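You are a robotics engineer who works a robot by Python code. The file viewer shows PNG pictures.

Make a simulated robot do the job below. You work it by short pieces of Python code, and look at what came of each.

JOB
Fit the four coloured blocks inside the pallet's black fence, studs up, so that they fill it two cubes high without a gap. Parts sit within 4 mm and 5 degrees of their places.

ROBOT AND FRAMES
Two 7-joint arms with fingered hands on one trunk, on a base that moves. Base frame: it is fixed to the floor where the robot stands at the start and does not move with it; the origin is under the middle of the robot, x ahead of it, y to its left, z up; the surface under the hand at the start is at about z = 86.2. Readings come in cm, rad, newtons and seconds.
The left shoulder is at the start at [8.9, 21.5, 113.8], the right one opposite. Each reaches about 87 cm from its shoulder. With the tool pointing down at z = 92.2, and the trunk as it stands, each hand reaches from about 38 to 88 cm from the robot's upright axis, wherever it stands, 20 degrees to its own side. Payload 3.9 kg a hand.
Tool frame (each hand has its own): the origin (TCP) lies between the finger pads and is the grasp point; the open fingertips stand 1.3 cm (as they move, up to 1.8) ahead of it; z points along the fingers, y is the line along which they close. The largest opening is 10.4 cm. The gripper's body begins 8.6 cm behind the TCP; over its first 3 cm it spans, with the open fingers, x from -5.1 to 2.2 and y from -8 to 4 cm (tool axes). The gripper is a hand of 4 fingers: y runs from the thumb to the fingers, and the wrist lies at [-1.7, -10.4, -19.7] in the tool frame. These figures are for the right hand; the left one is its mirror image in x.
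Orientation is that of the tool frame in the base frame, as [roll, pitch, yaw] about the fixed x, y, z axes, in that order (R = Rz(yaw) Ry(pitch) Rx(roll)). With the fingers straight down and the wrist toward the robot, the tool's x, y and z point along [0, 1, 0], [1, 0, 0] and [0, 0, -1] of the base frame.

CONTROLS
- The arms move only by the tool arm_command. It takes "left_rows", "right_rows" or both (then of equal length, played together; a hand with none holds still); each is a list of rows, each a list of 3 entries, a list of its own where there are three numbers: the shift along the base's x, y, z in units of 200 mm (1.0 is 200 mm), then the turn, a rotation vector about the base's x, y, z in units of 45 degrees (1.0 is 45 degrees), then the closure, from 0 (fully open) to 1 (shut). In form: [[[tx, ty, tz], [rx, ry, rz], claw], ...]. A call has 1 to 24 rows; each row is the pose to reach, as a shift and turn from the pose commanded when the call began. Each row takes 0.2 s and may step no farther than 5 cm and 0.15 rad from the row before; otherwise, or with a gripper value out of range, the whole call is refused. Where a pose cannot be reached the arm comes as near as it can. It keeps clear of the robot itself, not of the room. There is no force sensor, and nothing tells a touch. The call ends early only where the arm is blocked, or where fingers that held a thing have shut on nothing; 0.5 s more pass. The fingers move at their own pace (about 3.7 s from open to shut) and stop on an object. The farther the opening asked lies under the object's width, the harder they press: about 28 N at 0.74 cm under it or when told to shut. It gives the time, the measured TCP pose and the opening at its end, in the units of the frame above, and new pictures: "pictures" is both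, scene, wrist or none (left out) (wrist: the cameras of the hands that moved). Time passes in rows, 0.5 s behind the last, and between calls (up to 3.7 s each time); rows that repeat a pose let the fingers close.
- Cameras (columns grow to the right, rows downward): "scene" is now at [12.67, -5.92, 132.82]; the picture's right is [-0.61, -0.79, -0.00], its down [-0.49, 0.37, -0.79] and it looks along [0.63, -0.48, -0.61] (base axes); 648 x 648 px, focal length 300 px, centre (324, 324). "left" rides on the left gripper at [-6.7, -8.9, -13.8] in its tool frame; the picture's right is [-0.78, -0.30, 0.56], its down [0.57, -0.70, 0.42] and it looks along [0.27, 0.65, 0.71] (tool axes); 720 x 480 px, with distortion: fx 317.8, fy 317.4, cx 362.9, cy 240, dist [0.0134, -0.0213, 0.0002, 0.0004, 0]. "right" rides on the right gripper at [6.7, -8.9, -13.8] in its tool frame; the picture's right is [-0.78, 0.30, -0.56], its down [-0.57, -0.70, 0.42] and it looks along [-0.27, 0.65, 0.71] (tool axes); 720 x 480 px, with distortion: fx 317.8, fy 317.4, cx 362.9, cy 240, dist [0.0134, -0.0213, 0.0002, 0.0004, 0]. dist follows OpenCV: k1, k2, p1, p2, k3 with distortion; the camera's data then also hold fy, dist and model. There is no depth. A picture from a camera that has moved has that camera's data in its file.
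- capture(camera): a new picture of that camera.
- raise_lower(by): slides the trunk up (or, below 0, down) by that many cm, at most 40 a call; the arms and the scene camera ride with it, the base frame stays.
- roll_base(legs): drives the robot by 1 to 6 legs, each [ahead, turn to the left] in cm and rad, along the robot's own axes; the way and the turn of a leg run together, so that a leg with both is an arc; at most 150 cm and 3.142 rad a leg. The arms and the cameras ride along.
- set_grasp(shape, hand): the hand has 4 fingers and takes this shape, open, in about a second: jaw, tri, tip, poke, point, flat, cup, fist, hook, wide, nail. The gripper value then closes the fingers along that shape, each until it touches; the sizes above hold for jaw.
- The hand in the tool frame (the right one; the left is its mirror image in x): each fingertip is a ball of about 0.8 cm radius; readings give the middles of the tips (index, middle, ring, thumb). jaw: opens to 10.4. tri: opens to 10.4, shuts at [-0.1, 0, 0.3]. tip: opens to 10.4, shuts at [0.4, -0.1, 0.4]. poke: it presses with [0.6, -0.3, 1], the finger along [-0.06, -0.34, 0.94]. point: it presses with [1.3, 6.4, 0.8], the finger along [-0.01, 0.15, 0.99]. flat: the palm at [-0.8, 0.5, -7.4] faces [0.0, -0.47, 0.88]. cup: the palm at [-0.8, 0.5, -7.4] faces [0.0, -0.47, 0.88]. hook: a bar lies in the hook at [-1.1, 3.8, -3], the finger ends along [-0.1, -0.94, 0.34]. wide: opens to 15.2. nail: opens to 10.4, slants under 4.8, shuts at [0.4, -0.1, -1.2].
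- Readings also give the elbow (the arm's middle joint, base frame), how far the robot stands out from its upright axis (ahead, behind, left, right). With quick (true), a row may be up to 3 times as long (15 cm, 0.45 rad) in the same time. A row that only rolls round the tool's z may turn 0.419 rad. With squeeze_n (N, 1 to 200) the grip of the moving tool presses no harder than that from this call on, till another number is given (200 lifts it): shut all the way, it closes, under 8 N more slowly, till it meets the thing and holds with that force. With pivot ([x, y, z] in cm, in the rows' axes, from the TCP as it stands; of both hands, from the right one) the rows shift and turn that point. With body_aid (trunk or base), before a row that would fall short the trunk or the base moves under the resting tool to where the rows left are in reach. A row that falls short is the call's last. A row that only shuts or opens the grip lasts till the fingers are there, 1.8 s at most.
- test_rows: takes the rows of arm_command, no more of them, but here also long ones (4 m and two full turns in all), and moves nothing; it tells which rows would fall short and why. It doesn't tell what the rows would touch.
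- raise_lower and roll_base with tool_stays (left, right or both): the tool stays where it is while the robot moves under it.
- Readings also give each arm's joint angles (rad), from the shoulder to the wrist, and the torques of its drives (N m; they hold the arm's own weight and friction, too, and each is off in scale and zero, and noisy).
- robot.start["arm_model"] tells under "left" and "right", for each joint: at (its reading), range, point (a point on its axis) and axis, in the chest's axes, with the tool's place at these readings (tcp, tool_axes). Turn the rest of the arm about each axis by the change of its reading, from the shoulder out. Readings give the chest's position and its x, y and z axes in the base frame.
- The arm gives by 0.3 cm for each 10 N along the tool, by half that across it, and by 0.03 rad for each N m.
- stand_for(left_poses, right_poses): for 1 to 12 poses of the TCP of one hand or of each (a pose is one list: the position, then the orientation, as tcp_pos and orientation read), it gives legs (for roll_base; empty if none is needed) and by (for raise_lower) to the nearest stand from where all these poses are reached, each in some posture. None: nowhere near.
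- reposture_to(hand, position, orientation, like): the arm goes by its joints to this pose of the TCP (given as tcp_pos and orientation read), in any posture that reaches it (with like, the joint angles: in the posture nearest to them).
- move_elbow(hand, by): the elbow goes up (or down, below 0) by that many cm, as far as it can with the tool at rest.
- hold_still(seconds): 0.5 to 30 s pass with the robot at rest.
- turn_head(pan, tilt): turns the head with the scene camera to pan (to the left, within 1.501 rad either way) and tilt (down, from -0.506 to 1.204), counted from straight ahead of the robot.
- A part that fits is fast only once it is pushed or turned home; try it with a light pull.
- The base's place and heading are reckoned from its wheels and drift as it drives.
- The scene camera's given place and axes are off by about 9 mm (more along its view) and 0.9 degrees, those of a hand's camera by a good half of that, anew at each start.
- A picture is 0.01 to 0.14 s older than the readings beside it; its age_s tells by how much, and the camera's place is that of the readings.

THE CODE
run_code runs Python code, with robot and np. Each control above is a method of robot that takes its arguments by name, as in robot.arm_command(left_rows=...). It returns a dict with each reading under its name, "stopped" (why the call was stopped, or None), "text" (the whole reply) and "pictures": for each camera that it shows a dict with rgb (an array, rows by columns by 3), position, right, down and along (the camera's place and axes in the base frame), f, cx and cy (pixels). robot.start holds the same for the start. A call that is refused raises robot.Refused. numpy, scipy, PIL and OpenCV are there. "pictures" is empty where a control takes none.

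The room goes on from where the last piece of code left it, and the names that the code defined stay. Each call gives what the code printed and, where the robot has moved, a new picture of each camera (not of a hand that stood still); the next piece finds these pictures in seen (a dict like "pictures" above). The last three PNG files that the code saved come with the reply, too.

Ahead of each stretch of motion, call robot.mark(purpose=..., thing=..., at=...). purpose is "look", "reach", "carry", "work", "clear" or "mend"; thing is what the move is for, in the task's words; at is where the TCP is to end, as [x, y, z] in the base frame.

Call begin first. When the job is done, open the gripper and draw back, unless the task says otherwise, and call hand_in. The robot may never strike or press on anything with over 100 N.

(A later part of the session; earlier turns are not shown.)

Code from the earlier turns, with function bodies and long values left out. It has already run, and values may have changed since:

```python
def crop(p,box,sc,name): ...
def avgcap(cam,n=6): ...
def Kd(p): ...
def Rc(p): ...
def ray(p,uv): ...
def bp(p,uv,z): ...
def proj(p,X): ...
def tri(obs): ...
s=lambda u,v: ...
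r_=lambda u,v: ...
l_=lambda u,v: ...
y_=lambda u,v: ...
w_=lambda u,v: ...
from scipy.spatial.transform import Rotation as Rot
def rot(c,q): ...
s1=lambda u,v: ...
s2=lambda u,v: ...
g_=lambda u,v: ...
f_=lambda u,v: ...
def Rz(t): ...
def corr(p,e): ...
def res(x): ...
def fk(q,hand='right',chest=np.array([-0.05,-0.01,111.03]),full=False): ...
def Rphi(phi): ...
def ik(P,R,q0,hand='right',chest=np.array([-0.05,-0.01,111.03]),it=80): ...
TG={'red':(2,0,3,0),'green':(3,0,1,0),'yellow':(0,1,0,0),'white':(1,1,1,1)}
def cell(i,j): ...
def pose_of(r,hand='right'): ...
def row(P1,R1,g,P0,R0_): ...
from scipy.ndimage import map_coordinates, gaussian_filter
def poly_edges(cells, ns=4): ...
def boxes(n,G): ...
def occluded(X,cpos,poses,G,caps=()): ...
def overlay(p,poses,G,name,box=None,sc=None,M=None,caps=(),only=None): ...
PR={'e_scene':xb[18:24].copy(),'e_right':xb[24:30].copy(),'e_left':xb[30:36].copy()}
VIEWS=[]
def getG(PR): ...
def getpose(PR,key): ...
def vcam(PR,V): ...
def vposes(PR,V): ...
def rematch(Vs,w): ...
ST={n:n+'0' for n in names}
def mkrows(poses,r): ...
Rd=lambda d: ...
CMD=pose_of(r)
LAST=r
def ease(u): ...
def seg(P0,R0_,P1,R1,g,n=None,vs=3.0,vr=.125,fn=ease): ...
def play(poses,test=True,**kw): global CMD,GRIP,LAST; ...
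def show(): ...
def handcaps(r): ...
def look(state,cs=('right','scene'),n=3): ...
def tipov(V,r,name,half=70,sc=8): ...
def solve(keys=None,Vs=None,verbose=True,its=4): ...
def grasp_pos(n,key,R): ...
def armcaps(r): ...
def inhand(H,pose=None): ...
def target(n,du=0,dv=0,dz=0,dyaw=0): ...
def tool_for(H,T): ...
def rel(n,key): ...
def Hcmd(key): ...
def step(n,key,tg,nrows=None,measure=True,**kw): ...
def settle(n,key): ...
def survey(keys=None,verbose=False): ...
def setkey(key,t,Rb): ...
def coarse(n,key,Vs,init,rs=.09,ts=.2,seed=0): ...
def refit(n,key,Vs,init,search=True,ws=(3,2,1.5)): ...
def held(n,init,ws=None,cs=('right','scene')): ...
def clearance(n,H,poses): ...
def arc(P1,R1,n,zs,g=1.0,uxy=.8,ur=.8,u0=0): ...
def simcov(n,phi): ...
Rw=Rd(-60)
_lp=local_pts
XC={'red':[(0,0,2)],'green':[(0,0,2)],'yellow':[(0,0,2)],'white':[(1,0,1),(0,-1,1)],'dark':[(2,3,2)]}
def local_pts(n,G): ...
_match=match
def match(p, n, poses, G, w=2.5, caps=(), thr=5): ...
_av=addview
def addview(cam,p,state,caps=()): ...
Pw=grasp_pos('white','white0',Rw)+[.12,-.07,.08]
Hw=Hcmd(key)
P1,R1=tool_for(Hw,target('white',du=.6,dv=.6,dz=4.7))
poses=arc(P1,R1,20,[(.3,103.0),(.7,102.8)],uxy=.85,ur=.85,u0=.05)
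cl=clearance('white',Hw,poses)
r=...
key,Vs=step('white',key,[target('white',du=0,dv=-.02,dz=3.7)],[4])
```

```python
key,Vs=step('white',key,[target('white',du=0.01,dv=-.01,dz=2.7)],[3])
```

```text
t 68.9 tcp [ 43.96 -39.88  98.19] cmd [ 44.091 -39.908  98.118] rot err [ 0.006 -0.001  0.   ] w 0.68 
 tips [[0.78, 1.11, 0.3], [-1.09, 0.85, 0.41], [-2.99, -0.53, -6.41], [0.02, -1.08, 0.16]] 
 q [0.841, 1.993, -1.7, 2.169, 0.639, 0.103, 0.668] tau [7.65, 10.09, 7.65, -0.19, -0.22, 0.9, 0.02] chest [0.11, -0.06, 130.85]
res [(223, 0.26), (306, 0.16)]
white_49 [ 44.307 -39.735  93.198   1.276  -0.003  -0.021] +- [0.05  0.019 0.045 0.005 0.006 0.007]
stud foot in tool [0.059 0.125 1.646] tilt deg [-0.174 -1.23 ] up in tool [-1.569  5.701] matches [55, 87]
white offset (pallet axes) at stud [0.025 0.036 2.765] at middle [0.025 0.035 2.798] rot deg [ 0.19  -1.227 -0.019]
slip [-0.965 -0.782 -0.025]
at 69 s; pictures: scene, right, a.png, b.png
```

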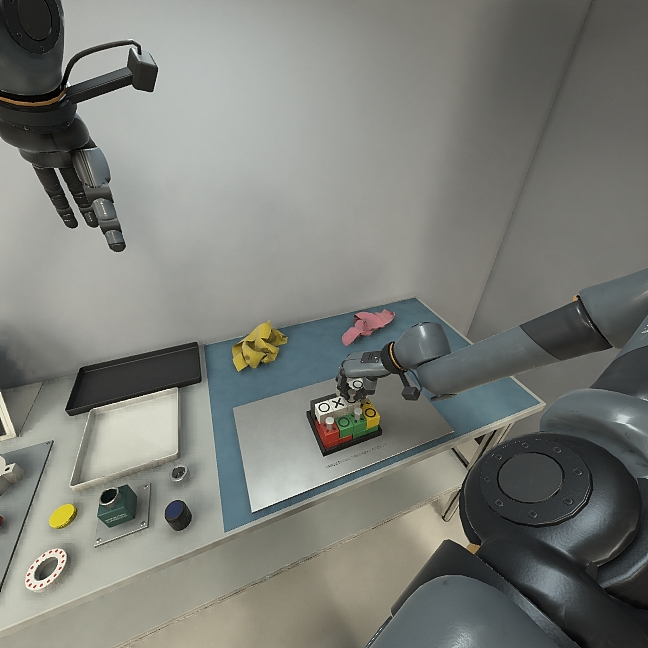

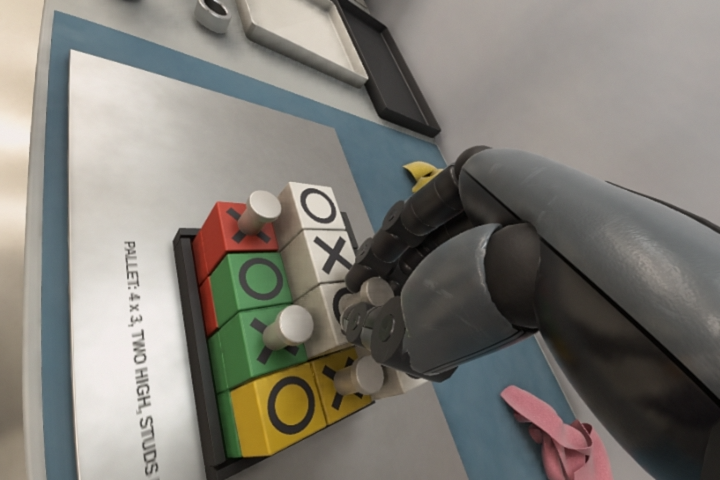

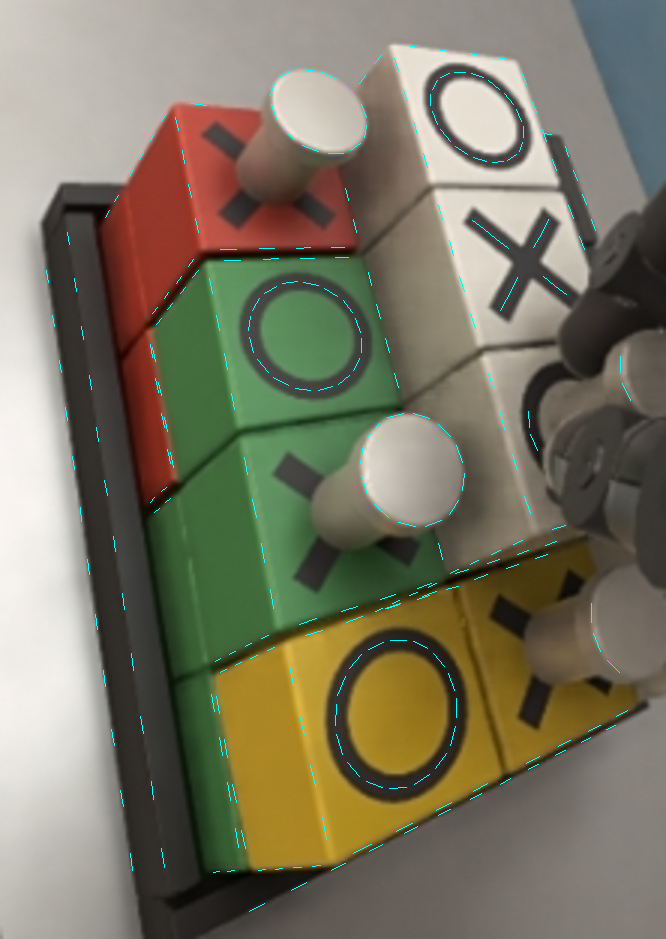

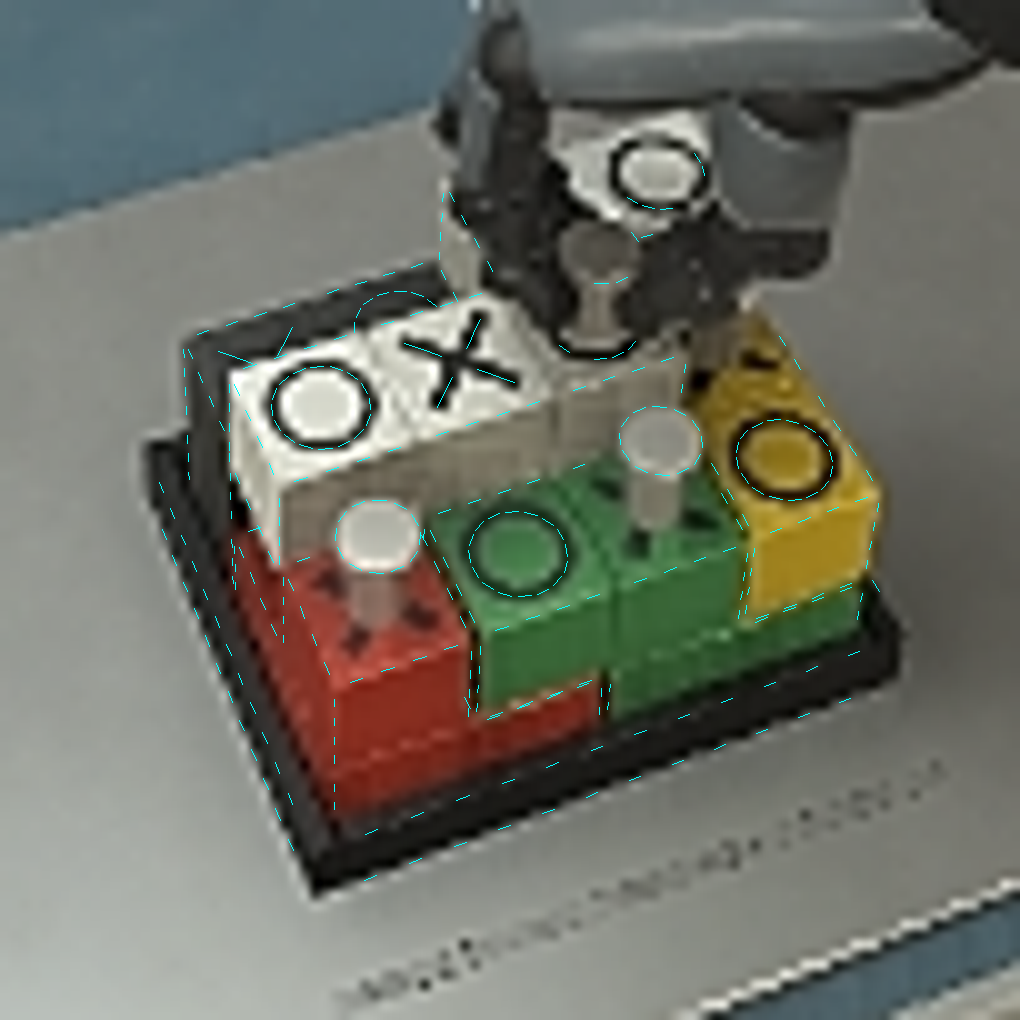

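```python
Hw=Hcmd(key)
r=play(seg(*CMD,CMD[0]+[0,0,-2.76],CMD[1],1.0,n=6))
key,Vs,HH=held('white',inhand(Hw,CMD)); rel('white',key)
```

```text
t 70.7 tcp [ 43.91 -39.87  95.47] cmd [ 44.091 -39.908  95.358] rot err [0.008 0.    0.004] w 0.68 
 tips [[0.78, 1.11, 0.3], [-1.09, 0.85, 0.41], [-2.99, -0.53, -6.41], [0.02, -1.08, 0.16]] 
 q [1.148, 1.93, -1.937, 2.185, 1.543, -0.002, -0.202] tau [7.35, 7.43, 7.68, -0.43, -0.61, 1.02, 0.14] chest [0.08, -0.09, 130.98]
res [(210, 0.32), (311, 0.17)]
white_51 [ 44.257 -39.748  90.462   1.281   0.001  -0.021] +- [0.067 0.024 0.058 0.006 0.008 0.009]
stud foot in tool [0.02  0.105 1.662] tilt deg [ 0.078 -1.194] up in tool [-1.628  5.606] matches [42, 69]
white offset (pallet axes) at stud [-0.019  0.009  0.028] at middle [-0.025  0.014  0.065] rot deg [ 0.419 -1.12   0.221]
at 71 s; pictures: scene, right, a.png, b.png
```

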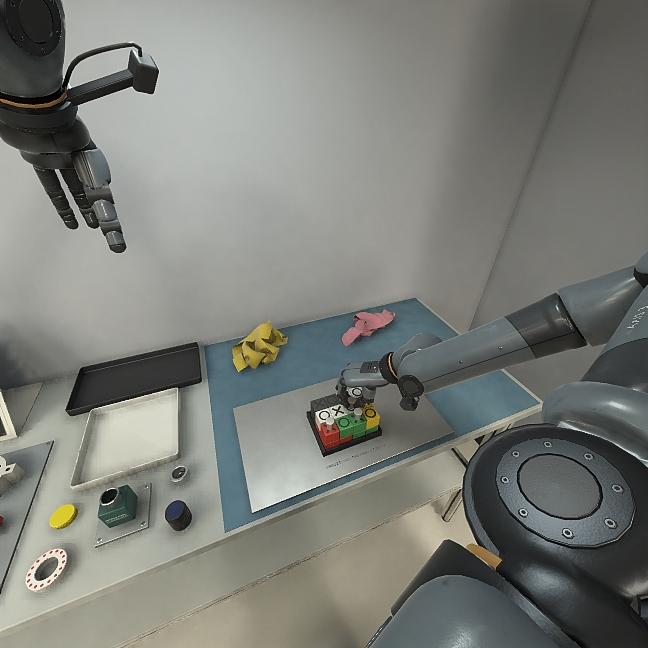

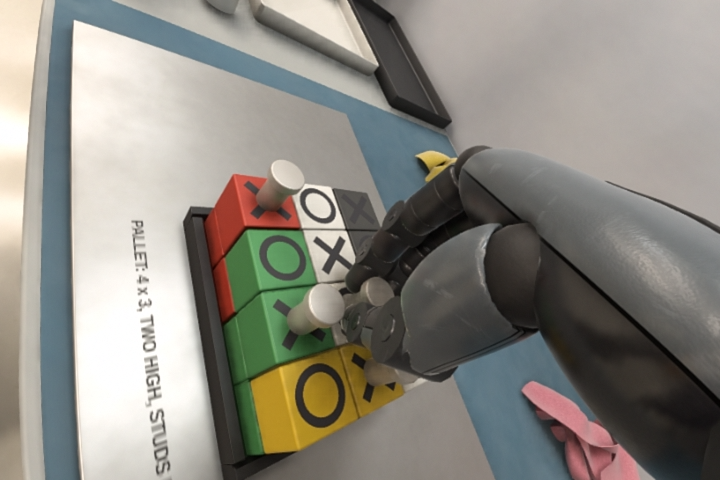

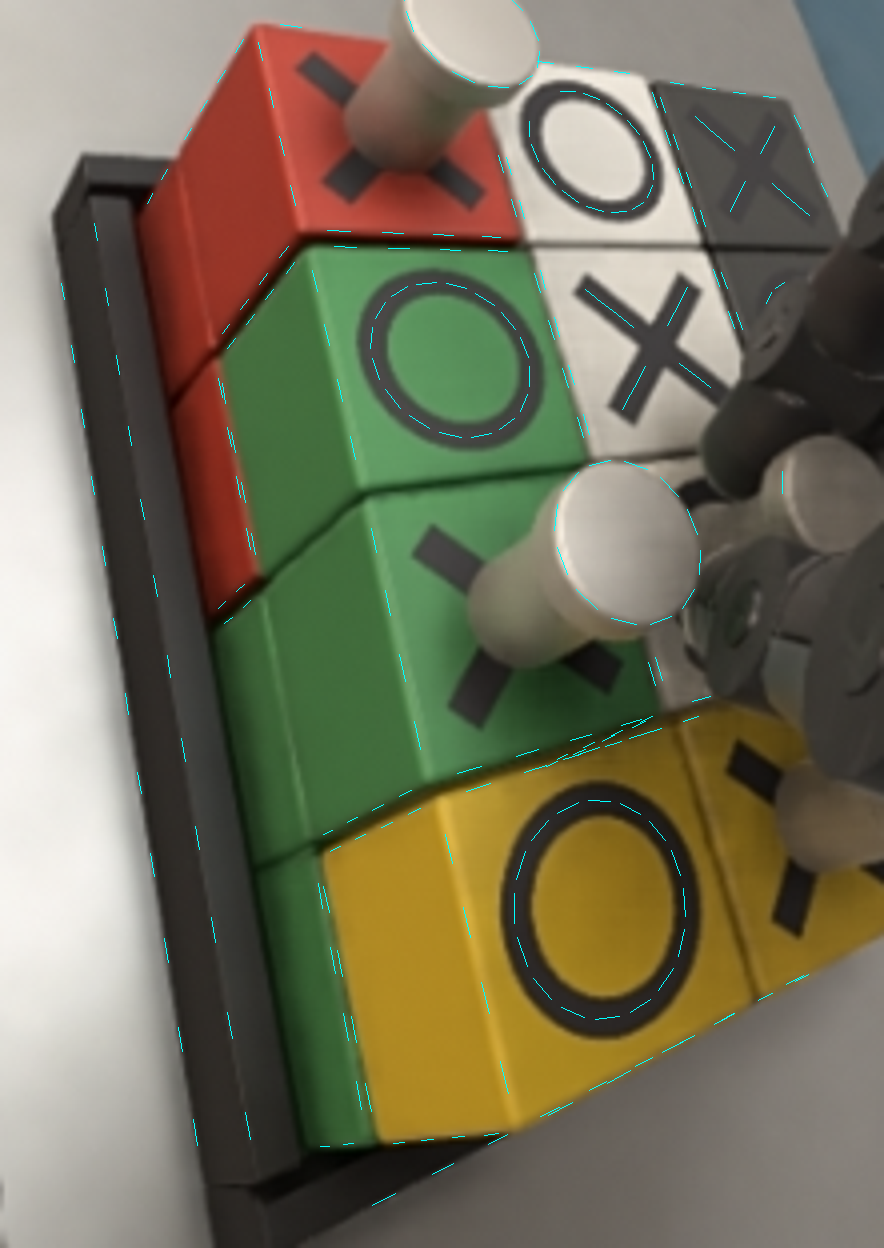

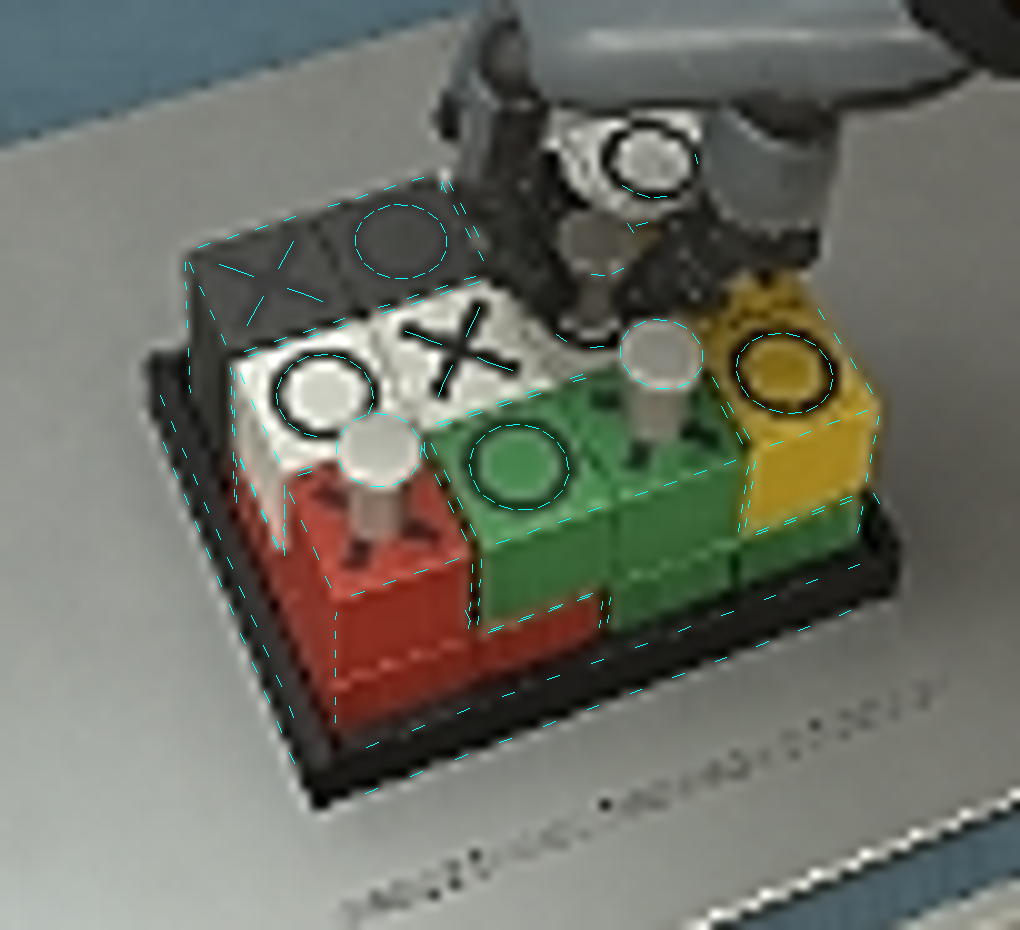

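```python
P0,R0c=CMD; Pe=np.array([43.,-46.,108.])
robot.mark(purpose="clear",thing="white block",at=[float(z) for z in Pe])
r=play([(P0,R0c,.75)]+seg(P0,R0c,P0+[.08,0,3.6],R0c,.75,n=6))
if r is not None and not r['stopped']:
    P0,R0c=CMD
    r=play(arc(Pe,Rd(45),11,[(.4,104.5)],g=0.,uxy=1,ur=1))
ST['white']=key
fin={}
for n in('red','green','yellow','white'):
    setkey(n+'F',*getpose(PR,ST[n])); ST[n]=n+'F'
Vs=look(ST,n=5); Vs[1]['caps']=list(Vs[1]['caps'])+armcaps(LAST)
for w in (3,2,1.5):
    rematch(Vs[:1],w); rematch(Vs[1:],1.5); solve([V['k'] for V in Vs]+([n+'F' for n in TG] if w<3 else []),Vs,verbose=False)
for n in TG: rel(n,n+'F')
for V,f in zip(Vs,'ab'): print(overlay(vcam(PR,V),vposes(PR,V),getG(PR),f+'.png',caps=V['caps']))
```

```text
t 73.7 tcp [ 43.98 -39.84  98.98] cmd [ 44.171 -39.908  98.958] rot err [0.005 0.001 0.   ] w 2.77 
 tips [[0.82, 1.99, 0.44], [-1.07, 2.06, 0.4], [-3.02, -0.68, -5.4], [-0.03, -2.11, 0.2]] 
 q [1.517, 2.033, -2.175, 2.229, 1.74, -0.154, -0.391] tau [6.06, 2.13, 7.46, -0.45, -0.51, 0.79, 0.05] chest [0.04, -0.1, 131.03]
t 76.2 tcp [ 42.98 -45.93 107.95] cmd [ 43. -46. 108.] rot err [-0.004 -0.    -0.   ] w 9.63 
 tips [[1.15, 5.88, 0.39], [-1.1, 6.02, 0.36], [-3.02, -0.68, -5.4], [-0.03, -6.08, 0.09]] 
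 q [1.747, 2.149, -2.023, 2.0, 2.244, -0.838, -0.949] tau [6.04, -0.91, 9.25, -1.92, -0.27, 0.28, 0.0] chest [0.04, -0.1, 131.03]
red offset (pallet axes) at stud [-0.024  0.073 -0.069] at middle [-0.044  0.054 -0.068] rot deg [ 0.03  -0.066 -0.831]
green offset (pallet axes) at stud [-0.043 -0.064  0.015] at middle [-0.044 -0.072  0.017] rot deg [-0.221 -0.125 -0.661]
yellow offset (pallet axes) at stud [ 0.021 -0.033 -0.039] at middle [ 0.02  -0.032 -0.041] rot deg [0.036 0.214 0.09 ]
white offset (pallet axes) at stud [-0.049 -0.066 -0.015] at middle [-0.058 -0.057 -0.021] rot deg [-0.079  0.153  0.379]
((163, 167, 334, 370), 6)
((293, 370, 394, 469), 10)
at 78 s; pictures: scene, right, a.png, b.png
```

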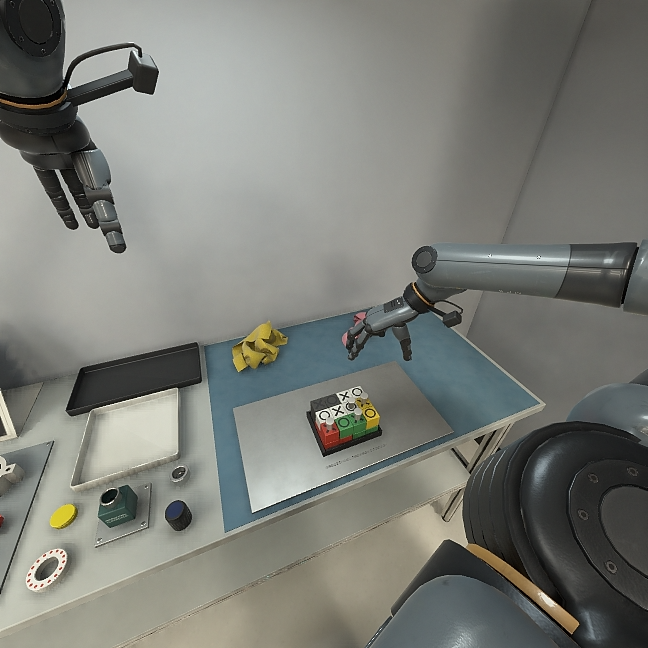

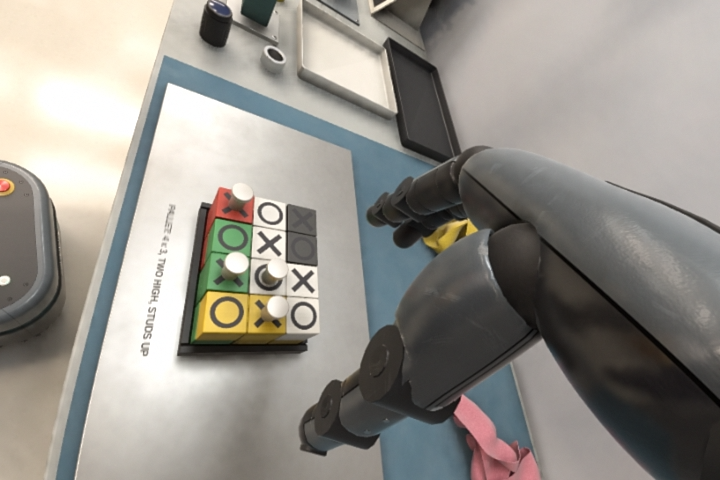

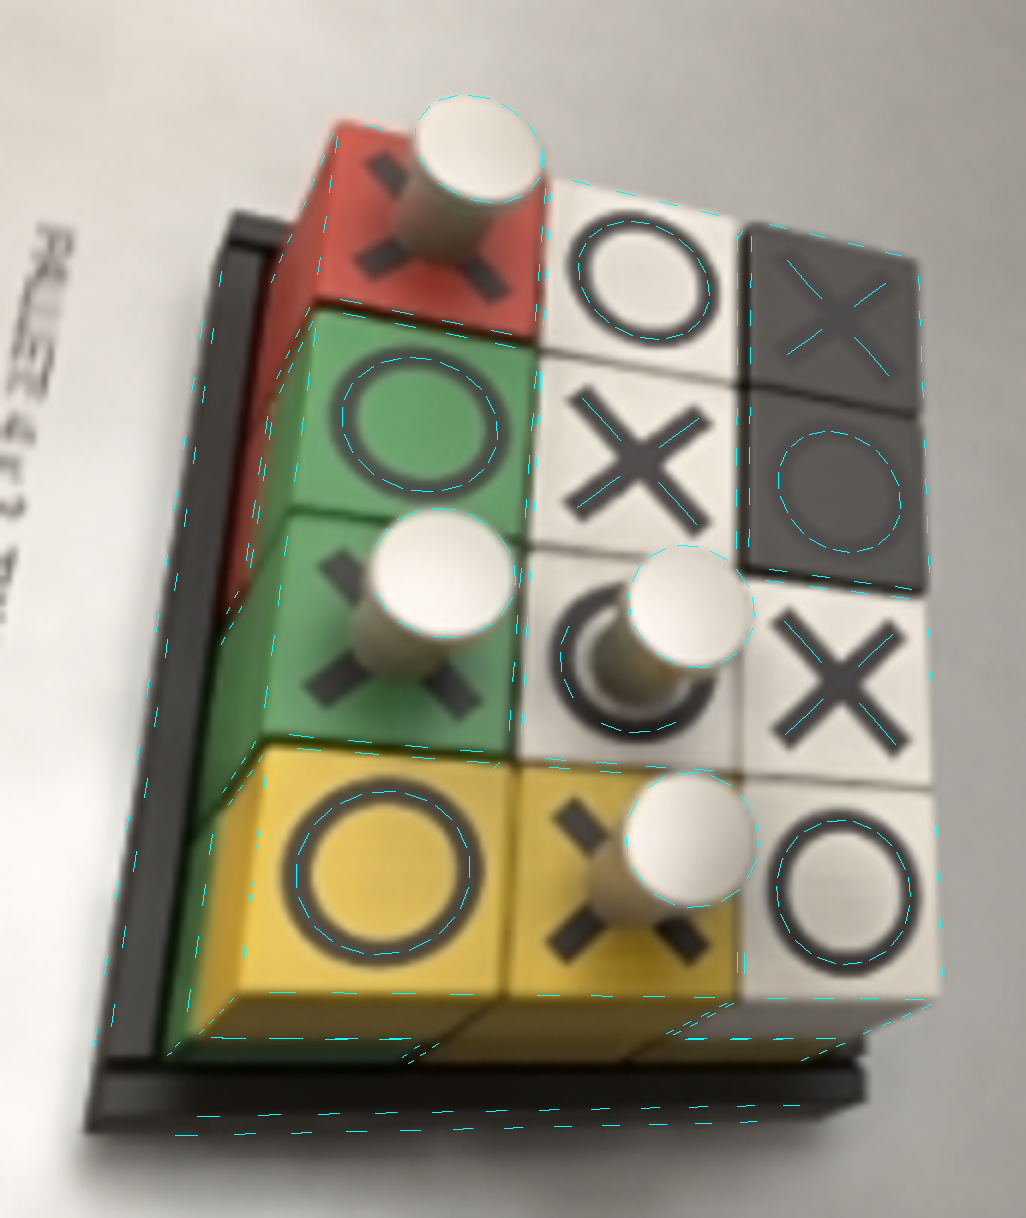

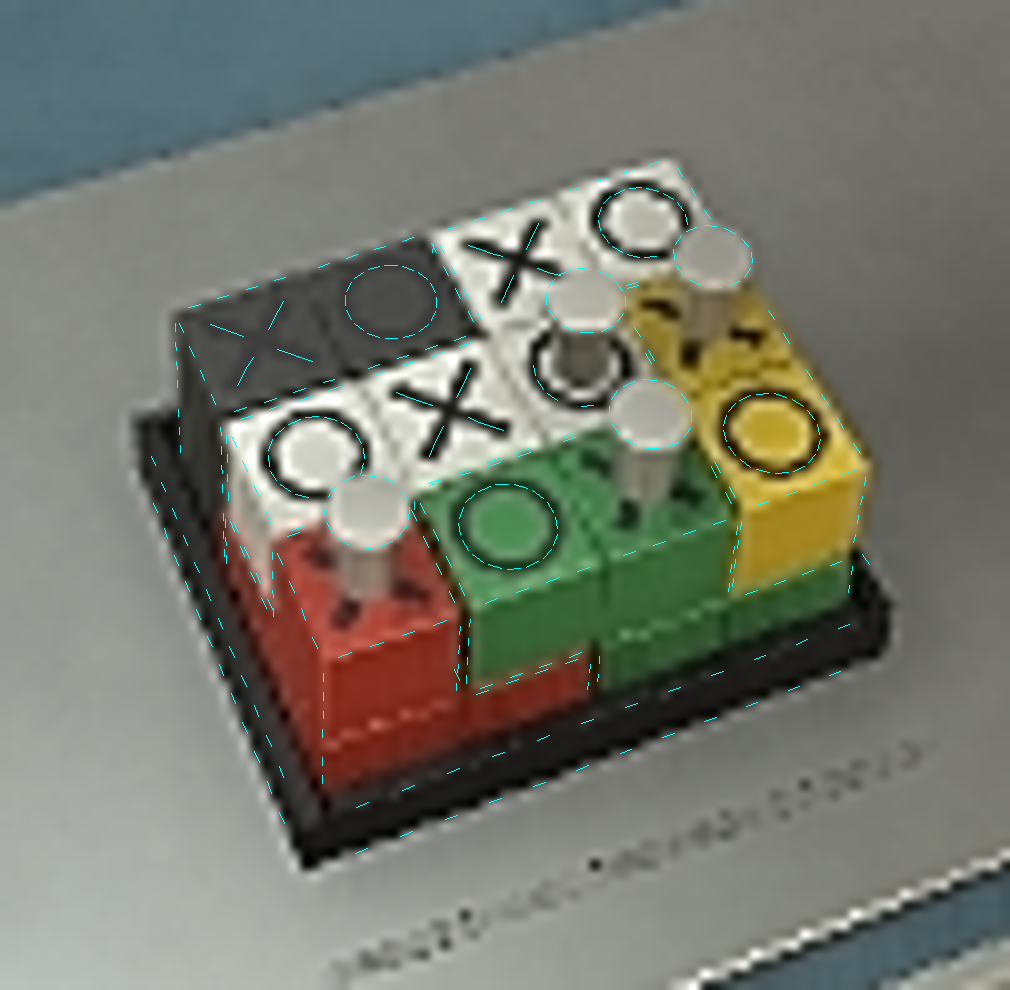

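Request:
hand_in()

```text
Handed in.
```

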